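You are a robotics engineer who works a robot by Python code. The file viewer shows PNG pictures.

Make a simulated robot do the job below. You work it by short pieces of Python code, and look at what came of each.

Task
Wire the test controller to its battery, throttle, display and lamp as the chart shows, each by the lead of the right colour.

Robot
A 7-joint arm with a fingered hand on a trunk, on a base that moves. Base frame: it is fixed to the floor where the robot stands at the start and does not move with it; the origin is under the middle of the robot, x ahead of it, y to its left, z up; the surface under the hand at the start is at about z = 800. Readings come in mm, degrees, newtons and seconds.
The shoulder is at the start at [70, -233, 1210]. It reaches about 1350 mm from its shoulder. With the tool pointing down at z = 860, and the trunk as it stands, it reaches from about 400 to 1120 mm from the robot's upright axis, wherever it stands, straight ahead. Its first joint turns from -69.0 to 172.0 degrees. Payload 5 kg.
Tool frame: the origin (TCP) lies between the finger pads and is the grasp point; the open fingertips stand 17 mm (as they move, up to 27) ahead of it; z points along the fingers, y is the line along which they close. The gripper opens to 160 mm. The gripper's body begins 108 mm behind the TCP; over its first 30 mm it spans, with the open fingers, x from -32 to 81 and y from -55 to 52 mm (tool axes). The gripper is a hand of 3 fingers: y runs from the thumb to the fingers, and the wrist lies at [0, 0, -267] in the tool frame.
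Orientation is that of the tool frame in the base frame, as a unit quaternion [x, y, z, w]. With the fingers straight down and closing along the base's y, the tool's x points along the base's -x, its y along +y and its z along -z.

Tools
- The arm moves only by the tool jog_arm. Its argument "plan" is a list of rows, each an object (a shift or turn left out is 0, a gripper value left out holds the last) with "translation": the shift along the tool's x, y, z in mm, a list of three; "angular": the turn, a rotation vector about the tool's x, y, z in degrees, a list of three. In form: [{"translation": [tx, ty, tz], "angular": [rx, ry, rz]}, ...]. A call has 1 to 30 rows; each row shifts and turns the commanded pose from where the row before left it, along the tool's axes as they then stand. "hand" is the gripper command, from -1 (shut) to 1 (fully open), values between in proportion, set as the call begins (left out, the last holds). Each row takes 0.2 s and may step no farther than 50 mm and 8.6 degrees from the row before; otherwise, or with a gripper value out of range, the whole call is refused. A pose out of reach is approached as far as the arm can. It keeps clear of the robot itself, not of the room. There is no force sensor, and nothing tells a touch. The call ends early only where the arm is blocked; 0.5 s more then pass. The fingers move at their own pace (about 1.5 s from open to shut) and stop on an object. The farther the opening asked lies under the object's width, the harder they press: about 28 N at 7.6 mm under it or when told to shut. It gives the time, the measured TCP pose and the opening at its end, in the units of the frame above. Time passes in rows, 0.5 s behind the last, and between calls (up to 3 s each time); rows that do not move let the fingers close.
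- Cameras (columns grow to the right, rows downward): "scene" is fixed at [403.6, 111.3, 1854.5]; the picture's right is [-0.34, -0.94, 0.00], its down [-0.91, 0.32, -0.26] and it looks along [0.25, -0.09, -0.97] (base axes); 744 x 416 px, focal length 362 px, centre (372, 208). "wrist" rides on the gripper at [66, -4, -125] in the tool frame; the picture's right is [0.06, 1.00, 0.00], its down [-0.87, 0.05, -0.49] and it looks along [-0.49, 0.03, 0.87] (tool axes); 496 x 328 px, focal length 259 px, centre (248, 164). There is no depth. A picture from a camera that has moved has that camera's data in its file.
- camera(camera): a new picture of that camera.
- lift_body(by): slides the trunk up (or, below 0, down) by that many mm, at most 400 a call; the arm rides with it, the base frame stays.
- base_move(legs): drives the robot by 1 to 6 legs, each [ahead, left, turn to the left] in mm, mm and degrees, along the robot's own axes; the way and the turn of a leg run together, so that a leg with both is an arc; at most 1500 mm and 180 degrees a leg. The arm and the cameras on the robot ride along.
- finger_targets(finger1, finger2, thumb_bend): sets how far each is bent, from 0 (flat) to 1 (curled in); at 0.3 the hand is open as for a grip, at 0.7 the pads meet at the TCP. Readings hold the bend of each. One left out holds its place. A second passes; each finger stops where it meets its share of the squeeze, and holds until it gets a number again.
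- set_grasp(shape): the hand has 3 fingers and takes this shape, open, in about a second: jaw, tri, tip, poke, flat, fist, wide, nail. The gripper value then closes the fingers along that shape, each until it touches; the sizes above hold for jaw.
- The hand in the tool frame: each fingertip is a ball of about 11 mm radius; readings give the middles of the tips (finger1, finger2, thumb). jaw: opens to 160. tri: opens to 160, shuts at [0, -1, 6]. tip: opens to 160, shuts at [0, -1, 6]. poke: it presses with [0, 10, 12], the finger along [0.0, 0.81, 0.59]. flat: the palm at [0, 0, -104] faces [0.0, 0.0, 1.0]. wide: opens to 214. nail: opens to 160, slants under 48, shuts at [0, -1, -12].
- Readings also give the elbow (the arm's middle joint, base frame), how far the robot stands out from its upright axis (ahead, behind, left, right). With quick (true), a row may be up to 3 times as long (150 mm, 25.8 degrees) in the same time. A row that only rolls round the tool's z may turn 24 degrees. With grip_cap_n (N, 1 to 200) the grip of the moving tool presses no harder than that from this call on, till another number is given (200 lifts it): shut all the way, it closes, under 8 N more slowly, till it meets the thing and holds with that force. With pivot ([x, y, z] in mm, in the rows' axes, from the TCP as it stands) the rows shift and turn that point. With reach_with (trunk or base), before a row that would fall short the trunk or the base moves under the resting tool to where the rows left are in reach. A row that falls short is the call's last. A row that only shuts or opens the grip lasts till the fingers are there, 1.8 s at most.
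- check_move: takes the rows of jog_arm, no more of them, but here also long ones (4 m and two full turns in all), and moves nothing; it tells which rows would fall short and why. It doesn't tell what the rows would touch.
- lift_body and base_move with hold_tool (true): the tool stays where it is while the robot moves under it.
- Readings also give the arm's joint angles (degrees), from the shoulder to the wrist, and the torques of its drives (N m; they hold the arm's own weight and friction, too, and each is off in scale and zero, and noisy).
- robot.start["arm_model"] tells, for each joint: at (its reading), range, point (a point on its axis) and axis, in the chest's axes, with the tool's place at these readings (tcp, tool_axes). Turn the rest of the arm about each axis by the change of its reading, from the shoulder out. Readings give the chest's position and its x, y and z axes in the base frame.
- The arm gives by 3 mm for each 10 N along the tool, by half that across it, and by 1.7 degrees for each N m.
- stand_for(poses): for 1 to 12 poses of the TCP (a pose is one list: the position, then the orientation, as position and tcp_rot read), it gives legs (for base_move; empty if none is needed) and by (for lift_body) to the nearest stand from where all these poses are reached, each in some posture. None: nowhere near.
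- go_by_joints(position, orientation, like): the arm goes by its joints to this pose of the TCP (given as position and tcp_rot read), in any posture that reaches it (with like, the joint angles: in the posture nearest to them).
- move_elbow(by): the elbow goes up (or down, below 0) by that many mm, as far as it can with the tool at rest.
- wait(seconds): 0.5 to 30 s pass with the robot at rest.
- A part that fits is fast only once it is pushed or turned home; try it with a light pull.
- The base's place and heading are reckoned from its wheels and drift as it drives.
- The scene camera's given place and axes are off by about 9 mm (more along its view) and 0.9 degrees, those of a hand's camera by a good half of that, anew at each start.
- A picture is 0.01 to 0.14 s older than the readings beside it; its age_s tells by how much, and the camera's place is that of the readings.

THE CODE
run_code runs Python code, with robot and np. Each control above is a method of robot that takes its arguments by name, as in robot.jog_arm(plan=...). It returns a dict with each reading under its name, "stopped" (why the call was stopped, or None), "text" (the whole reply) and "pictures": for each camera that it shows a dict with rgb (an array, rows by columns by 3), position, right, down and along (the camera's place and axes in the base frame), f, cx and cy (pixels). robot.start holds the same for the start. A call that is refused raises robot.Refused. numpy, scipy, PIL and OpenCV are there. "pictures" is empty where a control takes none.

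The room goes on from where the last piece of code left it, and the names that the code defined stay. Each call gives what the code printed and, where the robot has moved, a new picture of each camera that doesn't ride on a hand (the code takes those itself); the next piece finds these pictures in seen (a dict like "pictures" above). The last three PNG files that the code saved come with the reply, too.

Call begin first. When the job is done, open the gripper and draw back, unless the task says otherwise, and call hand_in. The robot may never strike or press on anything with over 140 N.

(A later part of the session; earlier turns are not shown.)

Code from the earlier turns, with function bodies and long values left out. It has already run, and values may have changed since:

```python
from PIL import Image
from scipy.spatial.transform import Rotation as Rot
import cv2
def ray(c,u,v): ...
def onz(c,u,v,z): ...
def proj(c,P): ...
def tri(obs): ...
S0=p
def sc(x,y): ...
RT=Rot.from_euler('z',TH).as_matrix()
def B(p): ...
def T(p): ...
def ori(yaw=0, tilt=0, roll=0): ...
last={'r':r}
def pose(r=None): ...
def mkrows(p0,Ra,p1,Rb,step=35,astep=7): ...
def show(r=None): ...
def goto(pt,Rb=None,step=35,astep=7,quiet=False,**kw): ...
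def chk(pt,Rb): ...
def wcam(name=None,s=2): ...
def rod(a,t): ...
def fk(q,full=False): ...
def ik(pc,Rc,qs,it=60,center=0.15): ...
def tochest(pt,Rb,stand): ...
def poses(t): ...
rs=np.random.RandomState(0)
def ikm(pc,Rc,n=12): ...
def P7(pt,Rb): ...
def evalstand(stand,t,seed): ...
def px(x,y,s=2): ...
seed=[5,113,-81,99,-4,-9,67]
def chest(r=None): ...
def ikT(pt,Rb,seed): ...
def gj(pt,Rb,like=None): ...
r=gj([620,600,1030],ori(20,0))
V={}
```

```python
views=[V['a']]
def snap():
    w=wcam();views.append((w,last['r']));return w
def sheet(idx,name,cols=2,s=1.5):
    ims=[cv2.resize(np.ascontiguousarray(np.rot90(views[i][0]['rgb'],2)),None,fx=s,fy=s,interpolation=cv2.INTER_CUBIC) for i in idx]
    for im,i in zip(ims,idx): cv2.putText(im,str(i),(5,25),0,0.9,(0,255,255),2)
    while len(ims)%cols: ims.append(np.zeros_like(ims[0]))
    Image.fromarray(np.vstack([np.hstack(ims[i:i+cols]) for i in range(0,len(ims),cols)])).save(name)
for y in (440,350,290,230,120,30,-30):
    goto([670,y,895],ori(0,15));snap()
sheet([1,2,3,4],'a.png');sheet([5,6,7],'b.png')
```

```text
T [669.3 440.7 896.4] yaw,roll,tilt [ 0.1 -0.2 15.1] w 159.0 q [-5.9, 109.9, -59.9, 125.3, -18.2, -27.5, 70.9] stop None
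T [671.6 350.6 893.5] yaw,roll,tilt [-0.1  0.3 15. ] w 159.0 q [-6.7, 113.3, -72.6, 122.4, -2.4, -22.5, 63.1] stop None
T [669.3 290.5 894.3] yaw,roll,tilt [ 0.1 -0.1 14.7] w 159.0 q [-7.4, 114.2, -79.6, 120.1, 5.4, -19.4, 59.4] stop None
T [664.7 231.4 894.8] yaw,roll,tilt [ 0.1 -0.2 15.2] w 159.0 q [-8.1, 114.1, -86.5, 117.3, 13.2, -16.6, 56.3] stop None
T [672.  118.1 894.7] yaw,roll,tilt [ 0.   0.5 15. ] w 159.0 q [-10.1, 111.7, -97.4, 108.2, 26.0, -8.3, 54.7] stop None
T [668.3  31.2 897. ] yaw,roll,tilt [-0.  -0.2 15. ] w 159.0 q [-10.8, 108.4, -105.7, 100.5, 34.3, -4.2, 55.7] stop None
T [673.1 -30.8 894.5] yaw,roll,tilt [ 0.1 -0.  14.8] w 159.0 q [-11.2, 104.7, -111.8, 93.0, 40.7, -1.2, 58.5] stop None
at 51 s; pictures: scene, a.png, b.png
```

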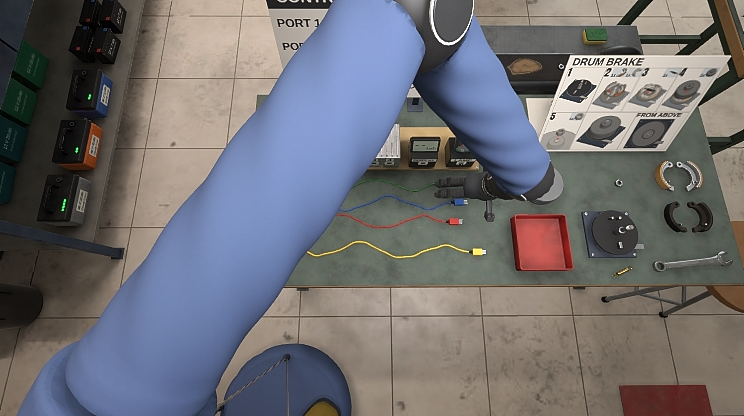

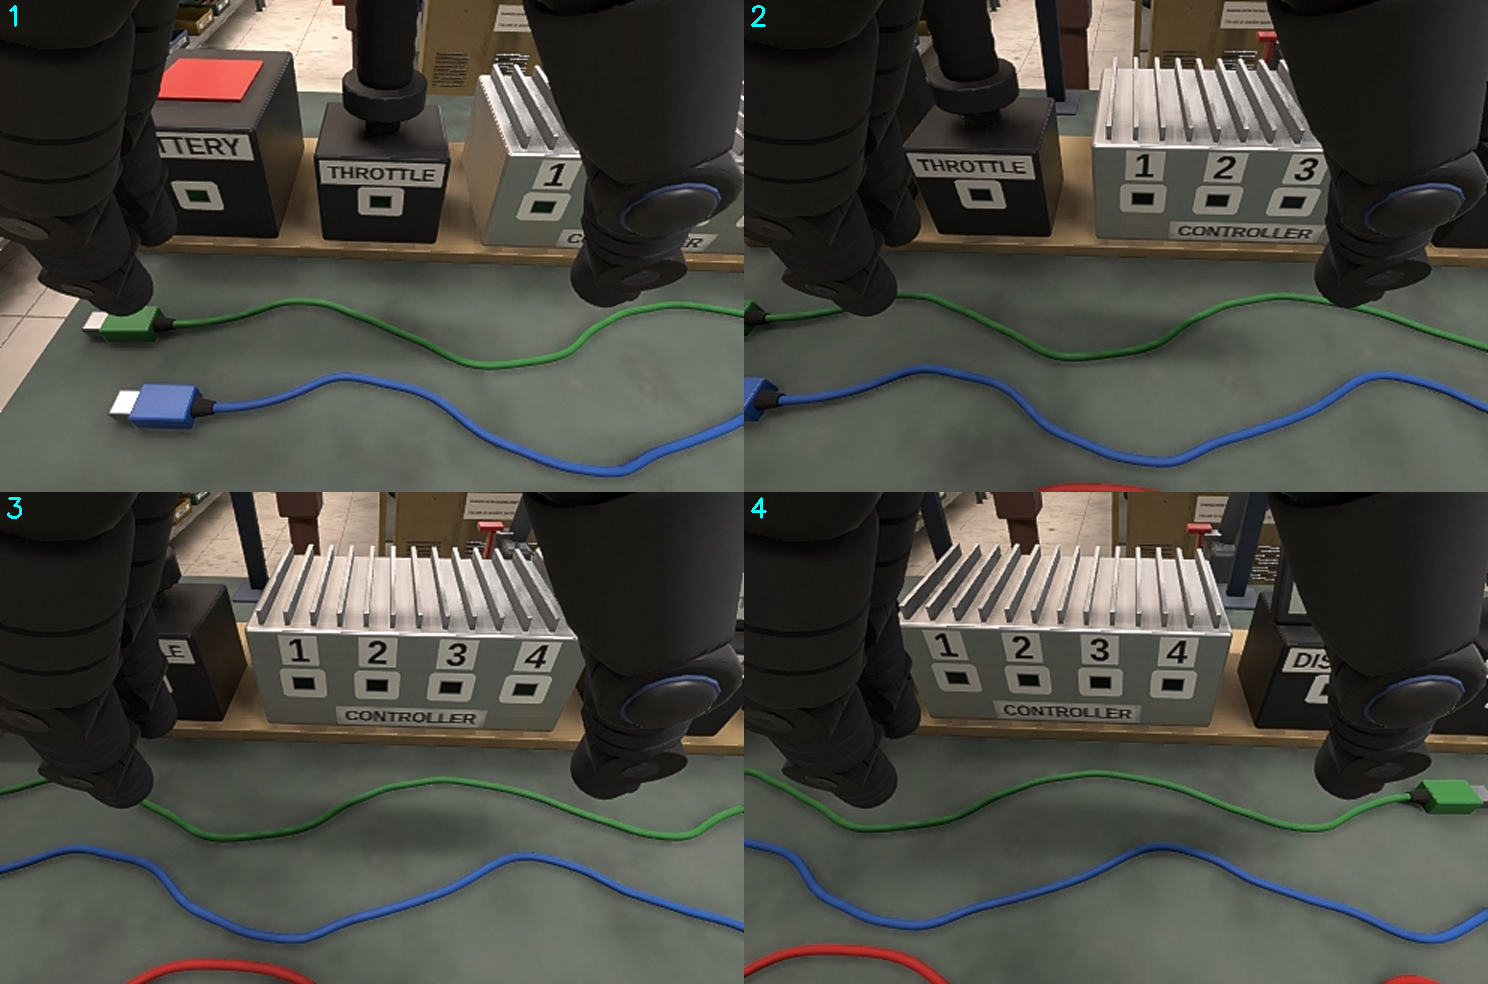

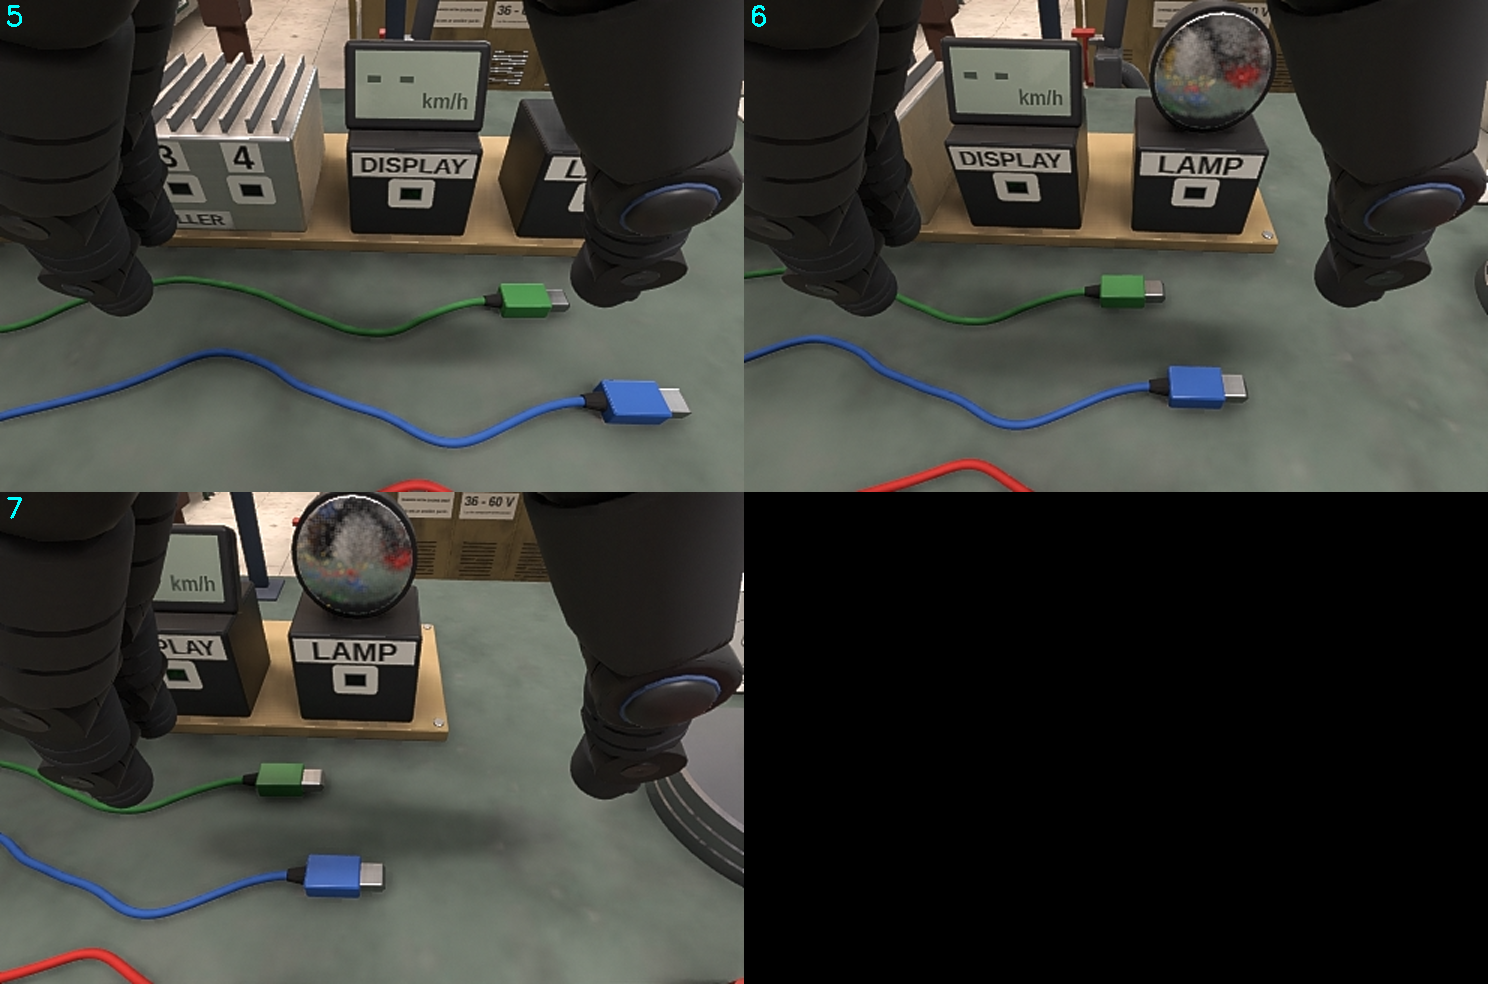

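```python
for i in range(3):
    last['r']=robot.jog_arm(plan=[{}]*3);show()
last['r']=robot.wait(seconds=1);show()
for i in range(3):
    last['r']=robot.jog_arm(plan=[{'translation':[0,2,0]}]+[{}]*2);show()
def settle():
    last['r']=robot.jog_arm(plan=[{}]*2)
for pt,o in [([670,40,900],ori(0,40)),([665,230,900],ori(35,20)),([680,280,860],ori(0,35)),([700,280,860],ori(0,0)),([665,330,900],ori(-35,20)),([670,500,900],ori(0,35))]:
    goto(pt,o);settle();show();snap()
sheet([8,9,10,11],'a.png');sheet([12,13],'b.png')
```

```text
T [672.9 -30.8 894.7] yaw,roll,tilt [-0.  -0.2 14.9] w 159.0 q [-11.2, 104.7, -111.7, 93.1, 40.6, -1.4, 58.5] stop None
T [672.9 -30.6 894.8] yaw,roll,tilt [-0.  -0.2 15. ] w 159.0 q [-11.2, 104.7, -111.7, 93.1, 40.5, -1.4, 58.5] stop None
T [672.9 -30.6 894.8] yaw,roll,tilt [-0.  -0.2 15. ] w 159.0 q [-11.2, 104.7, -111.7, 93.1, 40.5, -1.4, 58.5] stop None
T [672.9 -30.6 894.9] yaw,roll,tilt [-0.  -0.2 15. ] w 159.0 q [-11.2, 104.7, -111.7, 93.1, 40.5, -1.4, 58.5] stop None
T [671.7 -29.4 893.3] yaw,roll,tilt [-0.  -0.2 15. ] w 159.0 q [-11.2, 104.9, -111.6, 93.3, 40.4, -1.4, 58.4] stop None
T [671.6 -27.4 893.7] yaw,roll,tilt [-0.  -0.2 15. ] w 159.0 q [-11.1, 105.0, -111.4, 93.6, 40.2, -1.5, 58.3] stop None
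T [672.5 -24.9 895.9] yaw,roll,tilt [-0.  -0.2 15. ] w 159.0 q [-11.1, 105.2, -111.1, 93.9, 39.9, -1.6, 58.2] stop None
T [669.7  41.  901.7] yaw,roll,tilt [-0.2  0.  39.9] w 159.0 q [-7.8, 99.8, -117.1, 104.2, 63.2, -31.6, 41.4] stop None
T [669.8  40.8 901.7] yaw,roll,tilt [-0.3  0.1 39.9] w 159.0 q [-7.8, 99.6, -117.3, 104.0, 63.6, -31.6, 41.3] stop None
T [665.4 229.9 899.5] yaw,roll,tilt [35.  -0.4 20.3] w 159.0 q [-9.5, 112.2, -94.3, 113.8, 32.7, -8.7, 17.9] stop None
T [665.4 231.2 900. ] yaw,roll,tilt [34.9 -0.3 20.3] w 159.0 q [-9.5, 112.3, -94.2, 113.8, 32.6, -8.5, 18.1] stop None
T [678.7 278.8 857.9] yaw,roll,tilt [ 0.3  0.1 34.8] w 159.0 q [-2.5, 103.9, -93.1, 119.8, 32.7, -42.2, 40.4] stop None
T [678.7 278.9 857.4] yaw,roll,tilt [ 0.4 -0.  34.9] w 159.0 q [-2.5, 103.8, -93.1, 119.7, 32.8, -42.2, 40.3] stop None
T [700.7 279.7 859.9] yaw,roll,tilt [-0.2  0.4  0.1] w 159.0 q [-1.7, 110.2, -76.1, 107.5, -11.0, 2.7, 61.2] stop None
T [700.6 279.6 860.1] yaw,roll,tilt [-0.4  0.2  0.1] w 159.0 q [-1.7, 110.2, -76.1, 107.6, -11.0, 2.7, 61.2] stop None
T [664.8 327.2 898.6] yaw,roll,tilt [-34.9  -0.1  20. ] w 159.0 q [2.6, 110.3, -71.6, 124.3, -25.5, -31.8, 104.6] stop None
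T [664.9 327.4 898.4] yaw,roll,tilt [-34.8  -0.3  20.1] w 159.0 q [2.5, 110.2, -71.5, 124.3, -25.6, -31.8, 104.5] stop None
T [668.9 502.5 903.1] yaw,roll,tilt [-0.2 -0.1 35. ] w 159.0 q [3.0, 100.2, -64.2, 131.3, -17.4, -59.7, 66.7] stop None
T [669.  502.5 903.3] yaw,roll,tilt [-0.2 -0.1 35. ] w 159.0 q [3.0, 100.2, -64.2, 131.3, -17.3, -59.7, 66.7] stop None
at 69 s; pictures: scene, a.png, b.png
```

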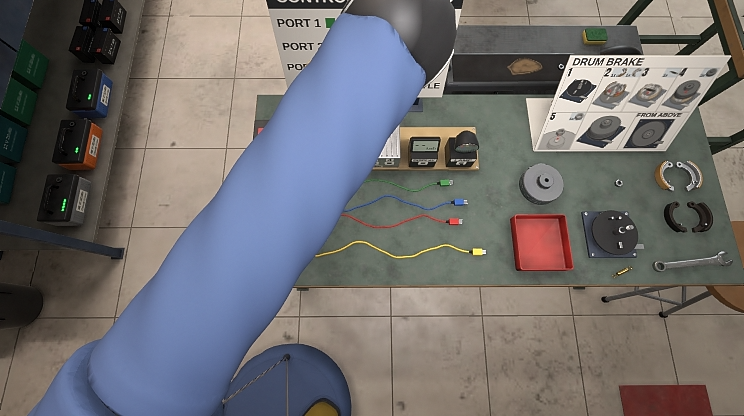

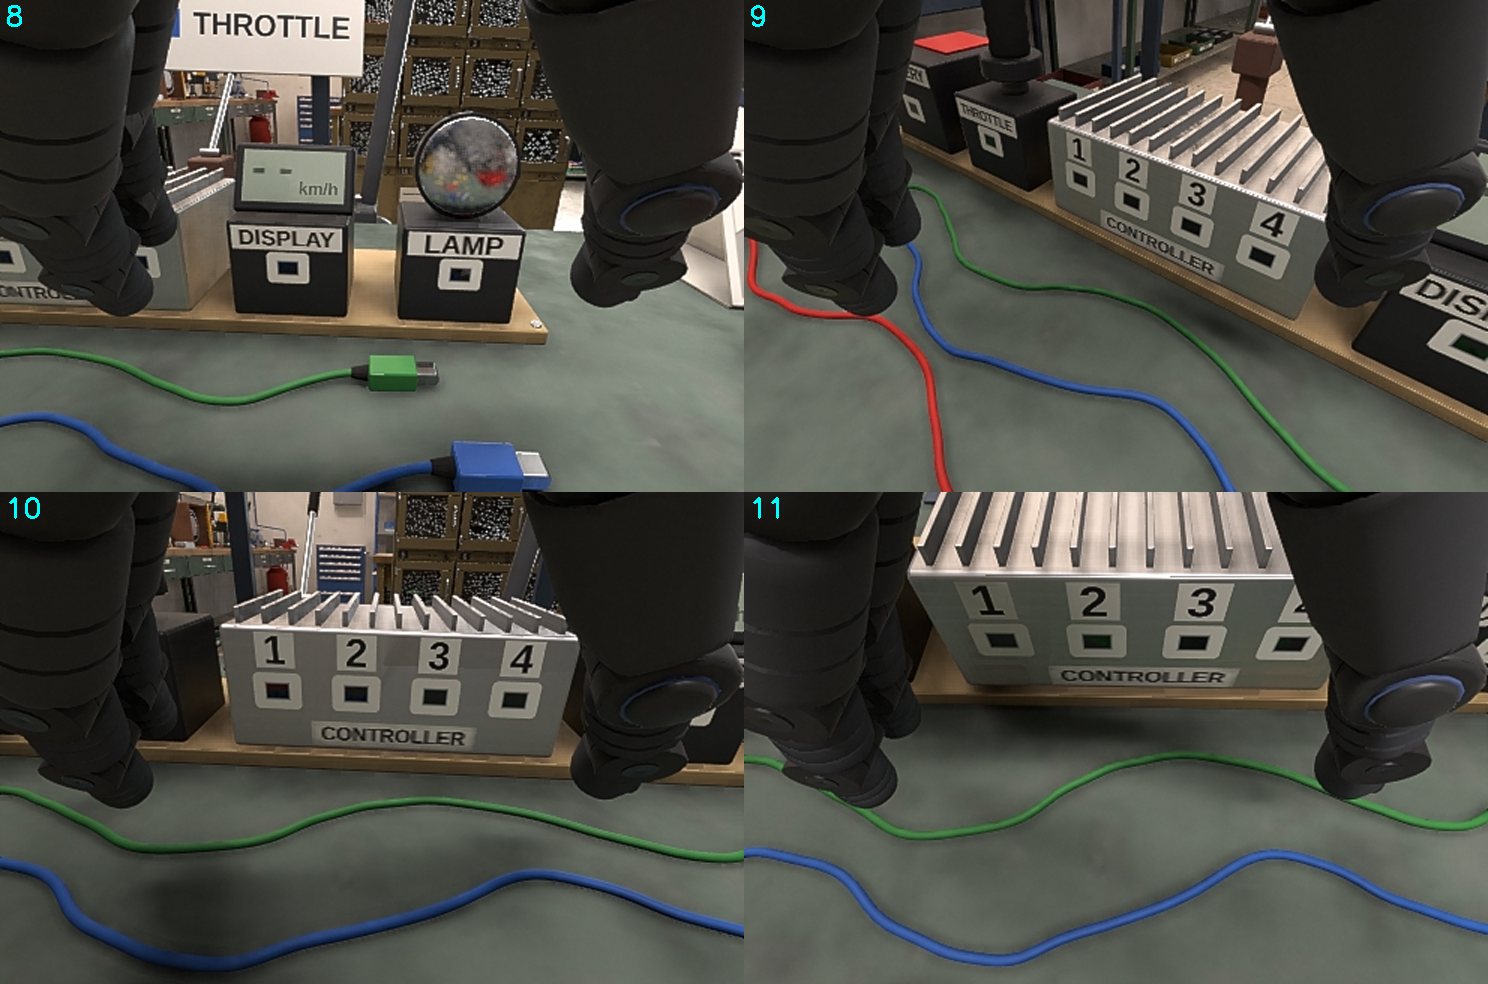

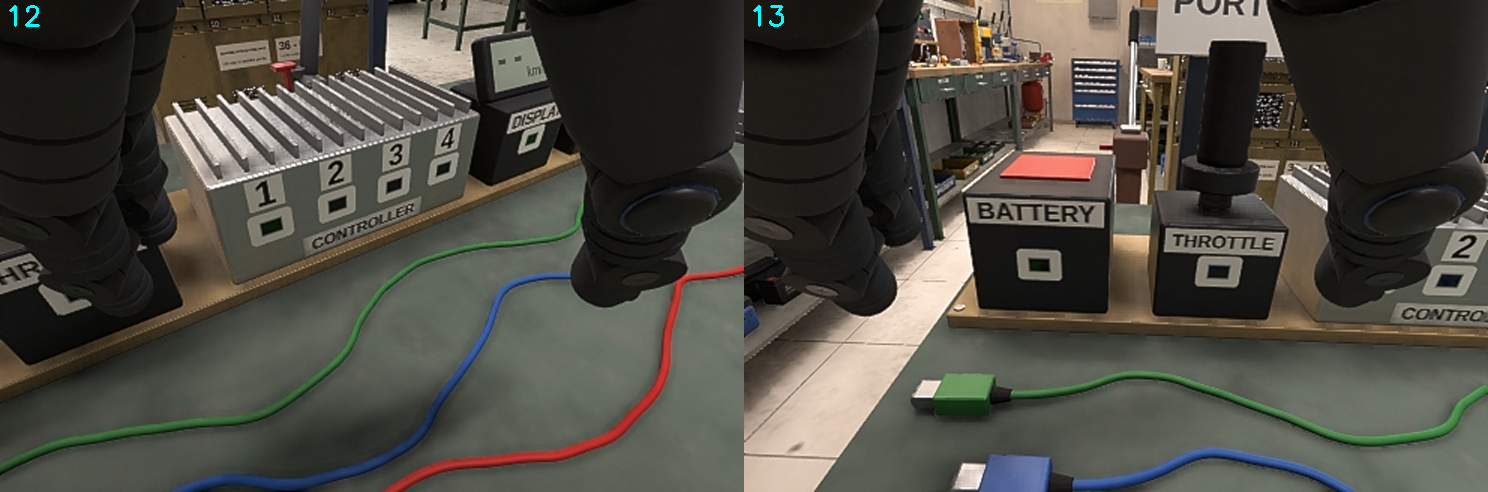

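```python
# rough socket positions in the 1.5x rotated sheets (tile coordinates)
man={0:{'bat':(648/2,397/2),'thr':(1010/2,405/2)},
1:{'bat':(198,196),'thr':(380,202),'p1':(542,207)},
2:{'thr':(980-744,194),'p1':(1142-744,198),'p2':(1218-744,200),'p3':(1293-744,203)},
3:{'p1':(303,683-492),'p2':(377,685-492),'p3':(450,687-492),'p4':(524,689-492)},
4:{'p1':(957-744,678-492),'p2':(1028-744,680-492),'p3':(1100-744,682-492),'p4':(1172-744,684-492)},
5:{'p4':(251,191),'dis':(411,193)},
6:{'dis':(1016-744,187),'lam':(1195-744,192)},
7:{'lam':(355,680-492)},
8:{'dis':(288,268),'lam':(460,274)},
9:{'thr':(990-744,141),'p1':(1080-744,179),'p2':(1131-744,201),'p3':(1191-744,227),'p4':(1262-744,257)},
10:{'p1':(278,692-492),'p2':(356,694-492),'p3':(435,697-492),'p4':(515,700-492)},
11:{'p1':(1002-744,640-492),'p2':(1097-744,641-492),'p3':(1194-744,642-492),'p4':(1291-744,644-492)},
12:{'p1':(271,226),'p2':(337,204),'p3':(394,185),'p4':(443,168),'dis':(531,139)},
13:{'bat':(1039-744,265),'thr':(1218-744,272),'p2':(1447-744,281)}}
def refine(w,u,v,rad=14):
    g=cv2.cvtColor(w['rgb'],cv2.COLOR_RGB2GRAY).astype(np.float32)
    K=8
    pa=cv2.getRectSubPix(g,(2*rad+1,2*rad+1),(u-0.5,v-0.5))
    pa=cv2.resize(pa,None,fx=K,fy=K,interpolation=cv2.INTER_CUBIC)
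    c=pa.shape[0]//2
    lo=np.median(pa[c-12:c+12,c-12:c+12]);hi=np.percentile(pa[c-70:c+70,c-80:c+80],75)
    m=(pa<(lo+hi)/2).astype(np.uint8)
    n,lab=cv2.connectedComponents(m,connectivity=4)
    ys,xs=np.nonzero(lab==lab[c,c])
    return u+((xs.mean()+.5)/K-(rad+.5)),v+((ys.mean()+.5)/K-(rad+.5)),len(xs)/K/K
OBS=[]
for i,d in man.items():
    for n,(x,y) in d.items():
        u,v=px(x,y,1.5);u2,v2,a=refine(views[i][0],u,v)
        if abs(u2-u)+abs(v2-v)>2: print('check',i,n,u2-u,v2-v,a)
        OBS.append((i,n,u2,v2))
names=['bat','thr','p1','p2','p3','p4','dis','lam']
for n in names:
    P,res=tri([(views[i][0],u,v) for i,m,u,v in OBS if m==n]);print(n,T(P),np.abs(res).max())
for i in (0,3,10):
    w,r=views[i];p_,R_=pose(r)
    print(R_.T@(w['position']-p_),np.round(R_.T@w['right'],4).tolist(),np.round(R_.T@w['along'],4).tolist())
```

```text
bat [759.6 555.6 844.5] 1.2
thr [762.  440.7 845.3] 1.2
p1 [764.1 338.6 846.3] 1.4
p2 [766.6 293.1 845.9] 1.9
p3 [766.9 247.1 846.8] 1.3
p4 [768.7 200.8 846.4] 1.5
dis [771.4  99.3 846.8] 1.4
lam [771.7 -14.5 848.6] 1.3
[  67.1   -2.7 -125. ] [0.0629, 0.9981, -0.0006] [-0.4896, 0.0314, 0.8714]
[  66.8   -4.3 -124.7] [0.0598, 0.9982, 0.0014] [-0.494, 0.0284, 0.869]
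[  67.5   -4.5 -124.4] [0.0599, 0.9982, -0.0004] [-0.4896, 0.0298, 0.8715]
at 69 s; pictures: none, as the robot has not moved
```

```python
def zoom(w,P=None,uv=None,rad=30,K=10,marks=[],grid=True):
    u,v=proj(w,B(P)) if uv is None else uv
    x0=int(round(496-u))-rad;y0=int(round(328-v))-rad
    im=Image.fromarray(w['rgb']).rotate(180).crop((x0,y0,x0+2*rad,y0+2*rad)).resize((2*rad*K,2*rad*K),Image.BICUBIC)
    a=np.array(im)
    if grid:
        for x in range((x0//10+1)*10,x0+2*rad,10): cv2.line(a,((x-x0)*K,0),((x-x0)*K,10),(255,255,0),1);cv2.putText(a,str(x),((x-x0)*K-14,24),0,0.45,(255,255,0),1)
        for y in range((y0//10+1)*10,y0+2*rad,10): cv2.line(a,(0,(y-y0)*K),(10,(y-y0)*K),(255,255,0),1);cv2.putText(a,str(y),(12,(y-y0)*K+4),0,0.45,(255,255,0),1)
    return a,(x0,y0)
def tile(ims,name,cols=2):
    ims=list(ims)
    while len(ims)%cols: ims.append(np.zeros_like(ims[0]))
    Image.fromarray(np.vstack([np.hstack(ims[i:i+cols]) for i in range(0,len(ims),cols)])).save(name)
z=[zoom(views[0][0],uv=px(650,808,3),rad=40,K=8),zoom(views[1][0],uv=px(160,405,1.5),rad=40,K=8),zoom(views[13][0],uv=px(960-744,395,1.5),rad=40,K=8),zoom(views[10][0],P=[766.6,293,846],rad=40,K=8)]
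print([a[1] for a in z]);tile([a[0] for a in z],'a.png')
```

```text
[(177, 229), (67, 230), (104, 223), (197, 94)]
at 69 s; pictures: a.png
```

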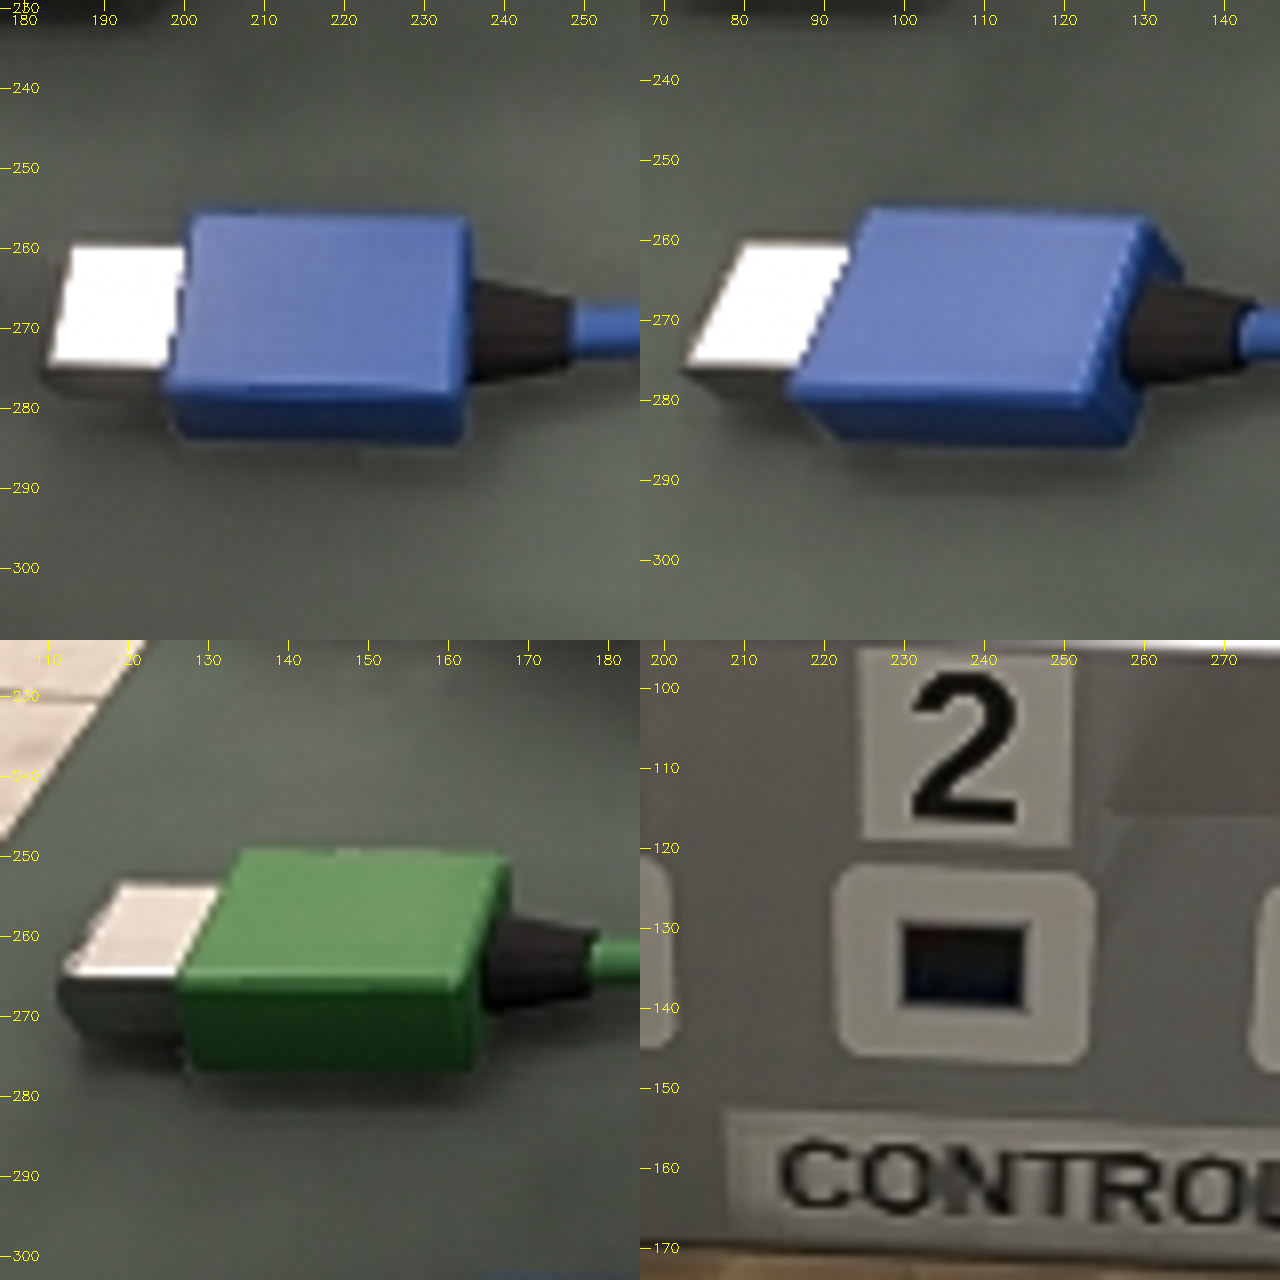

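```python
def zp(x,y,o,K=8): return 496-(o[0]+x/K),328-(o[1]+y/K)
o0,o1,o2,o3=[a[1] for a in z]
for n,a,b in [('farL',(190,210),(868-640,205)),('farR',(470,215),(1152-640,215)),('nearL',(164,382),(788-640,392)),('nearR',(460,390),(1090-640,400)),('botL',(172,440),(835-640,440)),('botR',(462,445),(1130-640,447)),('tipfar',(70,245),(745-640,242)),('tipnear',(48,365),(686-640,365)),('boot',(573,330),(1242-640,335))]:
    P,res=tri([(views[0][0],*zp(*a,o0)),(views[1][0],*zp(*b,o1))]);print(n,T(P),res)
def onx(c,u,v,x):
    d=T(ray(c,u,v));o=T(c['position']);return o+d*(x-o[0])/d[0]
for xy in [(897,918),(1033,922),(899,1008),(1030,1014),(832,900),(1096,905),(960,865),(960,1060)]:
    print(onx(views[10][0],*zp(xy[0]-640,xy[1]-640,o3),766.6))
```

```text
farL [654.8 556.7 802.9] [array([0. , 0.2]), array([-0. , -0.2])]
farR [655.5 528.7 803.7] [array([ 0., -0.]), array([-0. ,  0.1])]
nearL [637.6 555.9 802.5] [array([ 0. , -0.3]), array([-0.1,  0.4])]
nearR [638.4 528.  803.3] [array([ 0. , -0.3]), array([-0.1,  0.3])]
botL [637.2 556.6 790.2] [array([-0. ,  0.3]), array([ 0. , -0.3])]
botR [638.2 528.1 791.1] [array([0. , 0.3]), array([-0. , -0.2])]
tipfar [651.6 568.6 800. ] [array([0. , 0.1]), array([-0. , -0.1])]
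tipnear [639.8 567.9 800.1] [array([0. , 0.2]), array([-0. , -0.2])]
boot [646.4 517.8 799.5] [array([ 0. , -0.1]), array([-0.1,  0.2])]
[766.6 299.6 850.2]
[766.6 284.8 850.6]
[766.6 299.3 839.9]
[766.6 284.8 840. ]
[766.6 306.6 851.9]
[766.6 278.1 852.8]
[766.6 292.8 856.5]
[766.6 292.5 834.1]
at 69 s; pictures: none, as the robot has not moved
```

```python
camT=T(S0['position'])
c,A=chest()
qn=np.array(last['r']['joint angles'])
cands=[]
for k in range(250):
    P=np.array([rs.uniform(450,680),rs.uniform(-150,250),rs.uniform(1250,1450)])
    x=(P-camT);x/=np.linalg.norm(x)   # tool x away from camera
    a=np.radians(rs.uniform(-130,0));zd=np.array([np.cos(a),np.sin(a),0]);zd-=x*(zd@x);zd/=np.linalg.norm(zd)
    Rt=np.c_[x,np.cross(zd,x),zd];Rb=RT@Rt
    q,e,m=ikT(P,Rb,qn)
    if e<1 and m>10:
        _,_,pts,_=fk(q,True);pts=np.array([T(c+A@p_) for p_ in pts])
        # clearance of the sight line from the arm
        seg=np.vstack([np.linspace(pts[2],pts[3],10),np.linspace(pts[3],pts[4],10)])
        d=np.linalg.norm(np.cross(seg-camT,x),axis=1).min()
        cands.append((d,P,Rb,q,m,pts[3],pts[4],np.degrees(a)))
cands.sort(key=lambda a:-a[0])
for cnd in cands[:8]: print(round(cnd[0]),cnd[1],cnd[3],round(cnd[4]),cnd[5],cnd[6],round(cnd[7]),proj(S0,B(cnd[1])))
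```

```text
361 [ 584.7   72.9 1329.5] [-50.8  -8.6  71.  131.4  29.2  -0.1 -59.3] 13 [-136.2  192.2 1117.3] [ 287.7  184.4 1157.3] -24 [477.6 146.7]
361 [ 655.6  212.1 1275.1] [-40.4  -2.7  55.1 133.4  38.2  -2.5 -65.3] 11 [ -49.3  229.3 1038.8] [ 359.3  329.1 1105.5] -18 [387.3 123. ]
359 [ 649.   -30.1 1274.5] [-53.5   1.7  68.3 111.1  36.8  12.2 -54.6] 13 [ -61.1  124.6 1136.1] [ 359.9   79.2 1091. ] -25 [524.2 126.4]
at 69 s; pictures: none, as the robot has not moved
```

```python
cands=[]
for k in range(700):
    P=np.array([rs.uniform(480,700),rs.uniform(-250,150),rs.uniform(1150,1400)])
    sl=(P-camT);dist=np.linalg.norm(sl);sl/=dist
    yaw=rs.uniform(-130,130);tilt=rs.uniform(-70,70)
    Rb=ori(yaw,tilt);Rt=RT.T@Rb
    al=abs(Rt[:,0]@sl)
    if al<0.9: continue
    q,e,m=ikT(P,Rb,[-10,105,-105,100,40,0,55-yaw])
    if e<1 and m>5:
        _,_,pts,_=fk(q,True);pts=np.array([T(c+A@p_) for p_ in pts])
        seg=np.vstack([np.linspace(pts[2],pts[3],10),np.linspace(pts[3],pts[4],10)])
        d=np.linalg.norm(np.cross(seg-camT,sl),axis=1).min()
        cands.append((d,P,Rb,q,m,pts[3],pts[4],(round(yaw),round(tilt),round(al,2),round(dist))))
cands.sort(key=lambda a:-a[0])
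for cnd in cands[:12]: print(round(cnd[0]),cnd[1],cnd[3],round(cnd[4]),cnd[5],cnd[6],cnd[7],proj(S0,B(cnd[1])))
```

```text
289 [ 644.8  119.3 1259.4] [-37.9 132.2 -59.7  94.7 -63.8  55.7  -7.9] 15 [ 632.5  474.  1748.1] [ 842.1  340.7 1402.2] (33, -62, np.float64(0.9), 678) [438.4 132.6]
268 [ 580.2   66.8 1151.9] [-44.1 118.9 -57.   89.  -64.7  58.2  -3. ] 19 [ 664.1  396.9 1641.6] [ 820.3  251.5 1273.1] (22, -67, np.float64(0.93), 761) [456.3 185.6]
259 [ 517.3  113.6 1391.9] [-43.4 137.1 -98.6  99.3  25.4  90.5  57.5] 10 [ 625.   513.9 1765.6] [ 722.1  141.2 1584. ] (-7, -63, np.float64(0.97), 510) [464.4 173. ]
248 [ 685.8  114.2 1259.5] [-41.4 124.7 -80.3  76.8  21.2  97.2  70.6] 18 [ 650.3  419.7 1694. ] [ 868.   138.9 1459.2] (-2, -61, np.float64(0.99), 698) [440.1 112.2]
240 [ 658.6  -14.5 1291.5] [-35.2 120.1 -95.3  71.1  22.9  93.8  61.3] 21 [ 638.2  361.6 1686.7] [ 830.9   28.6 1503.9] (-1, -57, np.float64(0.93), 694) [518.6 116.6]
236 [ 657.3  136.7 1153.5] [-38.9 122.  -72.6  83.1  -2.2  84.8  58.4] 25 [ 650.2  396.3 1681.4] [ 841.3  168.8 1376.3] (-5, -55, np.float64(0.98), 775) [420.8 150.5]
227 [ 680.9   32.1 1376.5] [-24.6 130.5 -98.9  76.3  22.5  92.6  65.5] 16 [ 590.3  385.5 1789.4] [ 813.2   64.7 1619.7] (-3, -46, np.float64(0.94), 621) [508.2  75.3]
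225 [ 697.3   40.9 1263.8] [-42.2 114.9 -82.   62.7  28.5 109.5  74.8] 6 [ 654.9  350.  1627.5] [ 889.6   58.1 1424.8] (-2, -70, np.float64(0.95), 717) [480.2 105.3]
224 [ 555.3 -121.6 1260.8] [ -24.2  106.2 -111.3   61.7   10.   103.5   48.8] 12 [ 618.8  251.3 1598.3] [ 762.4 -107.6 1419.5] (-13, -67, np.float64(0.91), 727) [579.7 178.9]
190 [ 603.    -0.7 1207.6] [-20.2 111.5 -99.2  69.8  15.9 101.8  71.5] 13 [ 616.6  271.2 1643.2] [ 788.   -28.6 1394. ] (-18, -64, np.float64(0.98), 737) [497.3 164.9]
173 [ 487.1  -69.8 1264.9] [  -1.8  112.9 -123.9   73.3    5.9  104.    58.7] 11 [ 573.4  217.6 1670.8] [ 676.2 -122.5 1436. ] (-30, -66, np.float64(0.96), 681) [556.3 216.5]
150 [ 607.6 -205.6 1374.2] [  53.2  137.8 -125.6   49.1   26.2  102.5  -28.4] 9 [ 292.8   26.  1699.7] [ 528.3 -314.4 1600. ] (91, 36, np.float64(0.91), 706) [674.  119.3]
at 69 s; pictures: none, as the robot has not moved
```

```python
CMD={'p':pose()[0],'R':pose()[1]}
def goto(pt,Rb=None,step=35,astep=7,quiet=False,pad=0,**kw):
    p0,Ra=CMD['p'],CMD['R']
    if Rb is None: Rb=Ra
    rows=mkrows(p0,Ra,B(pt),Rb,step,astep)+[{}]*pad
    for i in range(0,len(rows),30):
        r=robot.jog_arm(plan=rows[i:i+30],**kw);last['r']=r
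        if r['stopped']:
            print('STOPPED',r['text']);CMD['p'],CMD['R']=pose();raise RuntimeError('stopped')
    CMD['p'],CMD['R']=B(pt),Rb
    if not quiet: show()
    return r
def chk(pt,Rb):
    return robot.check_move(plan=mkrows(CMD['p'],CMD['R'],B(pt),Rb,100,20))['text']
def gj(pt,Rb,like=None):
    if like is None: like=last['r']['joint angles']
    r=robot.go_by_joints(position=[float(x) for x in B(pt)],orientation=[float(x) for x in Rot.from_matrix(Rb).as_quat()],like=[float(x) for x in like])
    last['r']=r;CMD['p'],CMD['R']=B(pt),Rb;show();return r
goto([650,450,960],ori(0,5))
goto([600,120,1100],ori(0,-15))
print(chk([517,90,1390],ori(-7,-60)))
```

```text
T [650.4 450.9 957.1] yaw,roll,tilt [0.5 0.2 5. ] w 159.0 q [5.3, 114.9, -61.7, 126.8, -29.2, -11.7, 73.4] stop None
T [ 602.7  118.7 1097.5] yaw,roll,tilt [  0.3   0.6 -14.8] w 159.0 q [6.0, 132.4, -94.2, 111.0, -13.1, 32.6, 47.8] stop None
every row is in reach
fingertips at the last pose, as now bent (base frame): [[547.0, -4.0, 1397.0], [560.0, -10.0, 1371.0], [474.0, -172.0, 1385.0]]
at 74 s; pictures: scene
```

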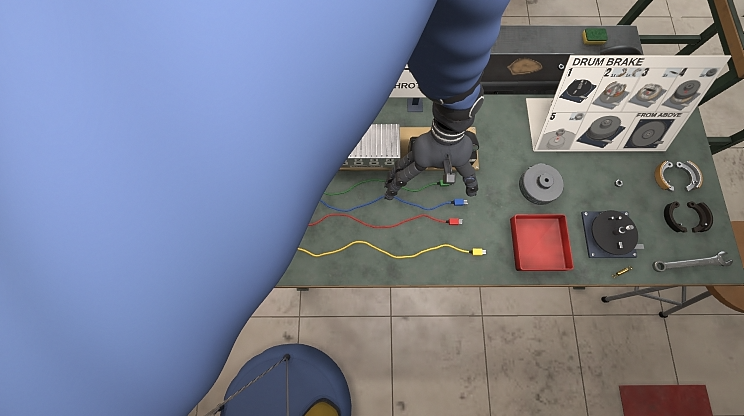

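```python
print(T(last['r']['elbow']),camT)
print(chk([560,0,1200],ori(-7,-60)))
goto([580,20,1120],ori(-3,-40));print(T(last['r']['elbow']))
goto([560,0,1220],ori(-7,-60));print(T(last['r']['elbow']))
def scam():
    return robot.camera(camera='scene')['pictures']['scene']
def rect_plane(s,p_,R_,xoff=0,K=4,ext=(-90,90,-130,30)):
    ys=np.arange(ext[0],ext[1],1/K);zs=np.arange(ext[2],ext[3],1/K)
    Y,Z=np.meshgrid(ys,zs);P=p_+xoff*R_[:,0]+Y[...,None]*R_[:,1]+Z[...,None]*R_[:,2]
    d=P-s['position'];zz=d@s['along']
    U=s['cx']+s['f']*(d@s['right'])/zz-.5;Vv=s['cy']+s['f']*(d@s['down'])/zz-.5
    a=cv2.remap(s['rgb'],U.astype(np.float32),Vv.astype(np.float32),cv2.INTER_CUBIC)
    a=(255*(a/255.)**0.7).astype(np.uint8)
    for y in range(-80,90,20):
        for z_ in range(-120,30,20): cv2.circle(a,(int((y-ext[0])*K),int((z_-ext[2])*K)),2,(255,255,0) if (y,z_)!=(0,0) else (255,0,0),-1)
    return a
ims=[]
for sh in ('jaw','nail'):
    last['r']=robot.set_grasp(shape=sh)
    for h in (-0.6,-0.78):
        last['r']=robot.jog_arm(plan=[{}]*6,hand=h);print(sh,last['r']['gripper_width'],last['r']['fingertips'])
        ims.append(rect_plane(scam(),*pose(),xoff=8))
tile(ims,'a.png')
```

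```text
[ 484.9  250.6 1830. ] [ 343.3  239.6 1854.5]
every row is in reach
fingertips at the last pose, as now bent (base frame): [[558.0, -102.0, 1207.0], [571.0, -108.0, 1181.0], [485.0, -270.0, 1194.0]]
T [ 584.8   20.2 1116.8] yaw,roll,tilt [ -2.9   0.5 -39.9] w 159.0 q [-8.6, 121.1, -93.5, 91.0, -21.8, 61.9, 37.8] stop None
[ 577.   280.8 1739. ]
T [ 563.6    1.1 1217.5] yaw,roll,tilt [ -6.5   0.  -60. ] w 159.0 q [-35.7, 118.6, -87.1, 82.9, -23.9, 85.9, 25.5] stop None
[ 642.9  359.7 1673. ]
jaw 31.5 [[14.9, 26.1, 6.2], [-14.2, 26.5, 5.6], [-0.5, -28.2, 4.5]]
jaw 18.7 [[14.5, 19.4, 5.8], [-14.7, 18.9, 6.4], [0.2, -20.6, 5.0]]
nail 31.4 [[15.2, 25.6, -12.1], [-15.1, 25.4, -12.9], [-0.6, -27.7, -12.6]]
nail 17.2 [[14.5, 20.2, -10.6], [-14.5, 19.7, -11.6], [-0.9, -20.8, -12.9]]
at 90 s; pictures: scene, a.png
```

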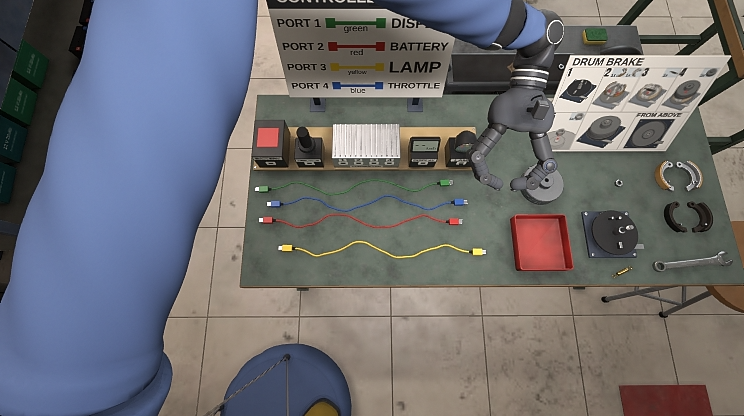

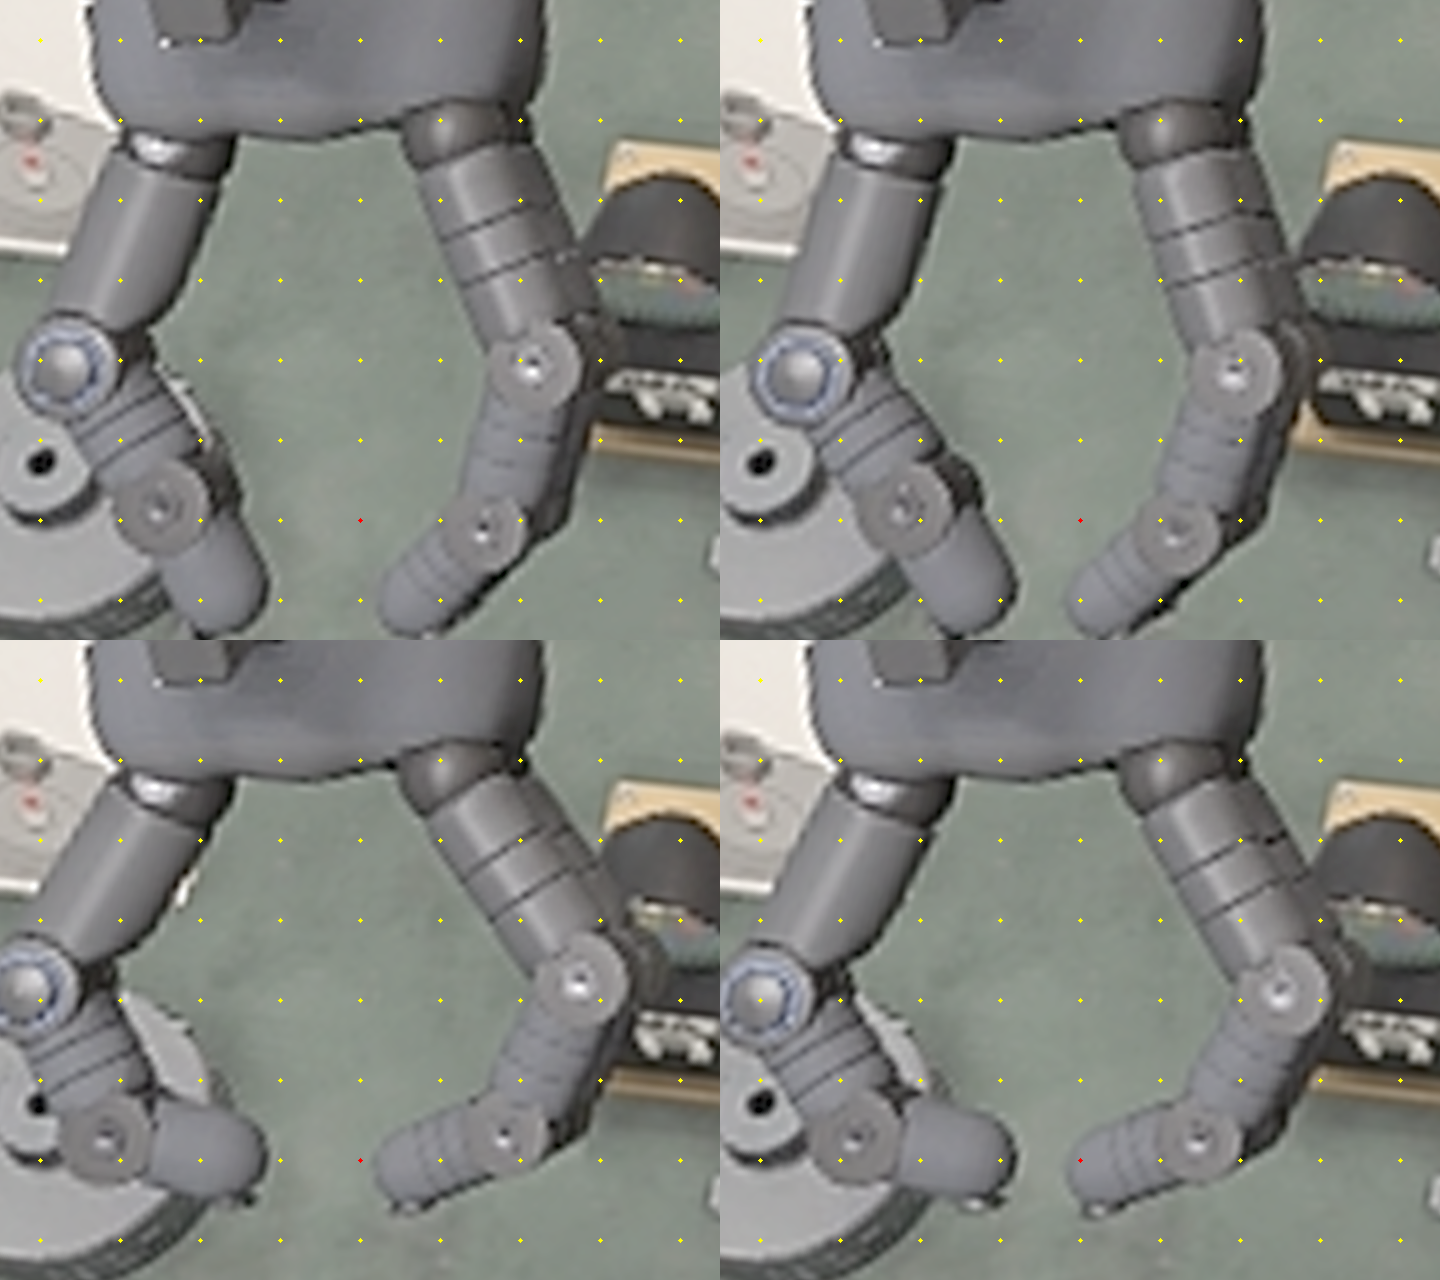

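```python
last['r']=robot.set_grasp(shape='jaw')
goto([600,20,1050],ori(-3,-30))
goto([640,150,940],ori(0,0))
gj([660,240,900],ori(0,10))
def snap():
    w=wcam();views.append((w,last['r'],(CMD['p'].copy(),CMD['R'].copy())));return w
n0=len(views)
for pt,o in [([660,240,900],ori(0,10)),([700,250,850],ori(0,0)),([690,300,850],ori(0,25)),([640,260,860],ori(0,30)),([650,220,880],ori(45,10)),([660,150,900],ori(70,5)),([650,330,880],ori(-45,10)),([660,400,900],ori(-70,5)),([670,280,900],ori(0,10,20)),([670,260,900],ori(0,10,-20)),([700,440,850],ori(0,0)),([700,540,850],ori(0,0)),([700,100,850],ori(0,0)),([705,0,850],ori(0,0))]:
    goto(pt,o,pad=3,quiet=True);snap();print(pt,T(pose()[0])-pt,np.degrees(Rot.from_matrix(pose()[1]@o.T).as_rotvec()))
sheet(range(n0,len(views)),'a.png',cols=3,s=1)
```

```text
T [ 600.5   18.4 1048. ] yaw,roll,tilt [ -2.6   0.1 -30.1] w 159.9 q [-2.6, 119.0, -97.4, 92.3, -12.9, 50.7, 45.5] stop None
T [641.1 149.3 937.1] yaw,roll,tilt [ 0.   0.5 -0.1] w 159.9 q [10.2, 119.2, -98.8, 110.6, -2.2, 8.1, 51.9] stop None
T [659.8 240.3 900.1] yaw,roll,tilt [ 0.1 -0.3  9.8] w 159.9 q [-6.0, 115.6, -84.8, 117.0, 6.3, -10.5, 58.2] stop None
[660, 240, 900] [-0.3  0.1  0.1] [-0.2  0.3  0.1]
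[700, 250, 850] [ 0.7  0.6 -1.5] [ 0.1 -0.  -0.1]
[690, 300, 850] [-2.7 -0.8 -0.7] [ 0.1  0.1 -0.1]
[640, 260, 860] [-1.1  1.  -0.2] [-0.2 -0.1 -0.3]
[650, 220, 880] [-0.3  0.3  1.2] [-0.   0.  -0.1]
[660, 150, 900] [-2.9 -0.2  0.4] [-0.1  0.3 -0.1]
[650, 330, 880] [ 0.8 -1.1 -0.6] [-0.1  0.  -0.3]
[660, 400, 900] [-0.2 -1.6 -0.6] [-0.1  0.3 -0.1]
[670, 280, 900] [-1.1  1.1  0.5] [ 0.1 -0.2  0.2]
[670, 260, 900] [1.  0.8 0.3] [-0.1 -0.   0.1]
[700, 440, 850] [0.6 3.8 1. ] [-0.2  0.3 -0.2]
[700, 540, 850] [-0.6  0.4 -0.6] [-0.2  0.2 -0.2]
[700, 100, 850] [ 1.7 -0.1  1. ] [-0.2  0.2 -0.2]
[705, 0, 850] [ 1.7  1.1 -0.3] [-0.2  0.2 -0.2]
at 124 s; pictures: scene, a.png
```

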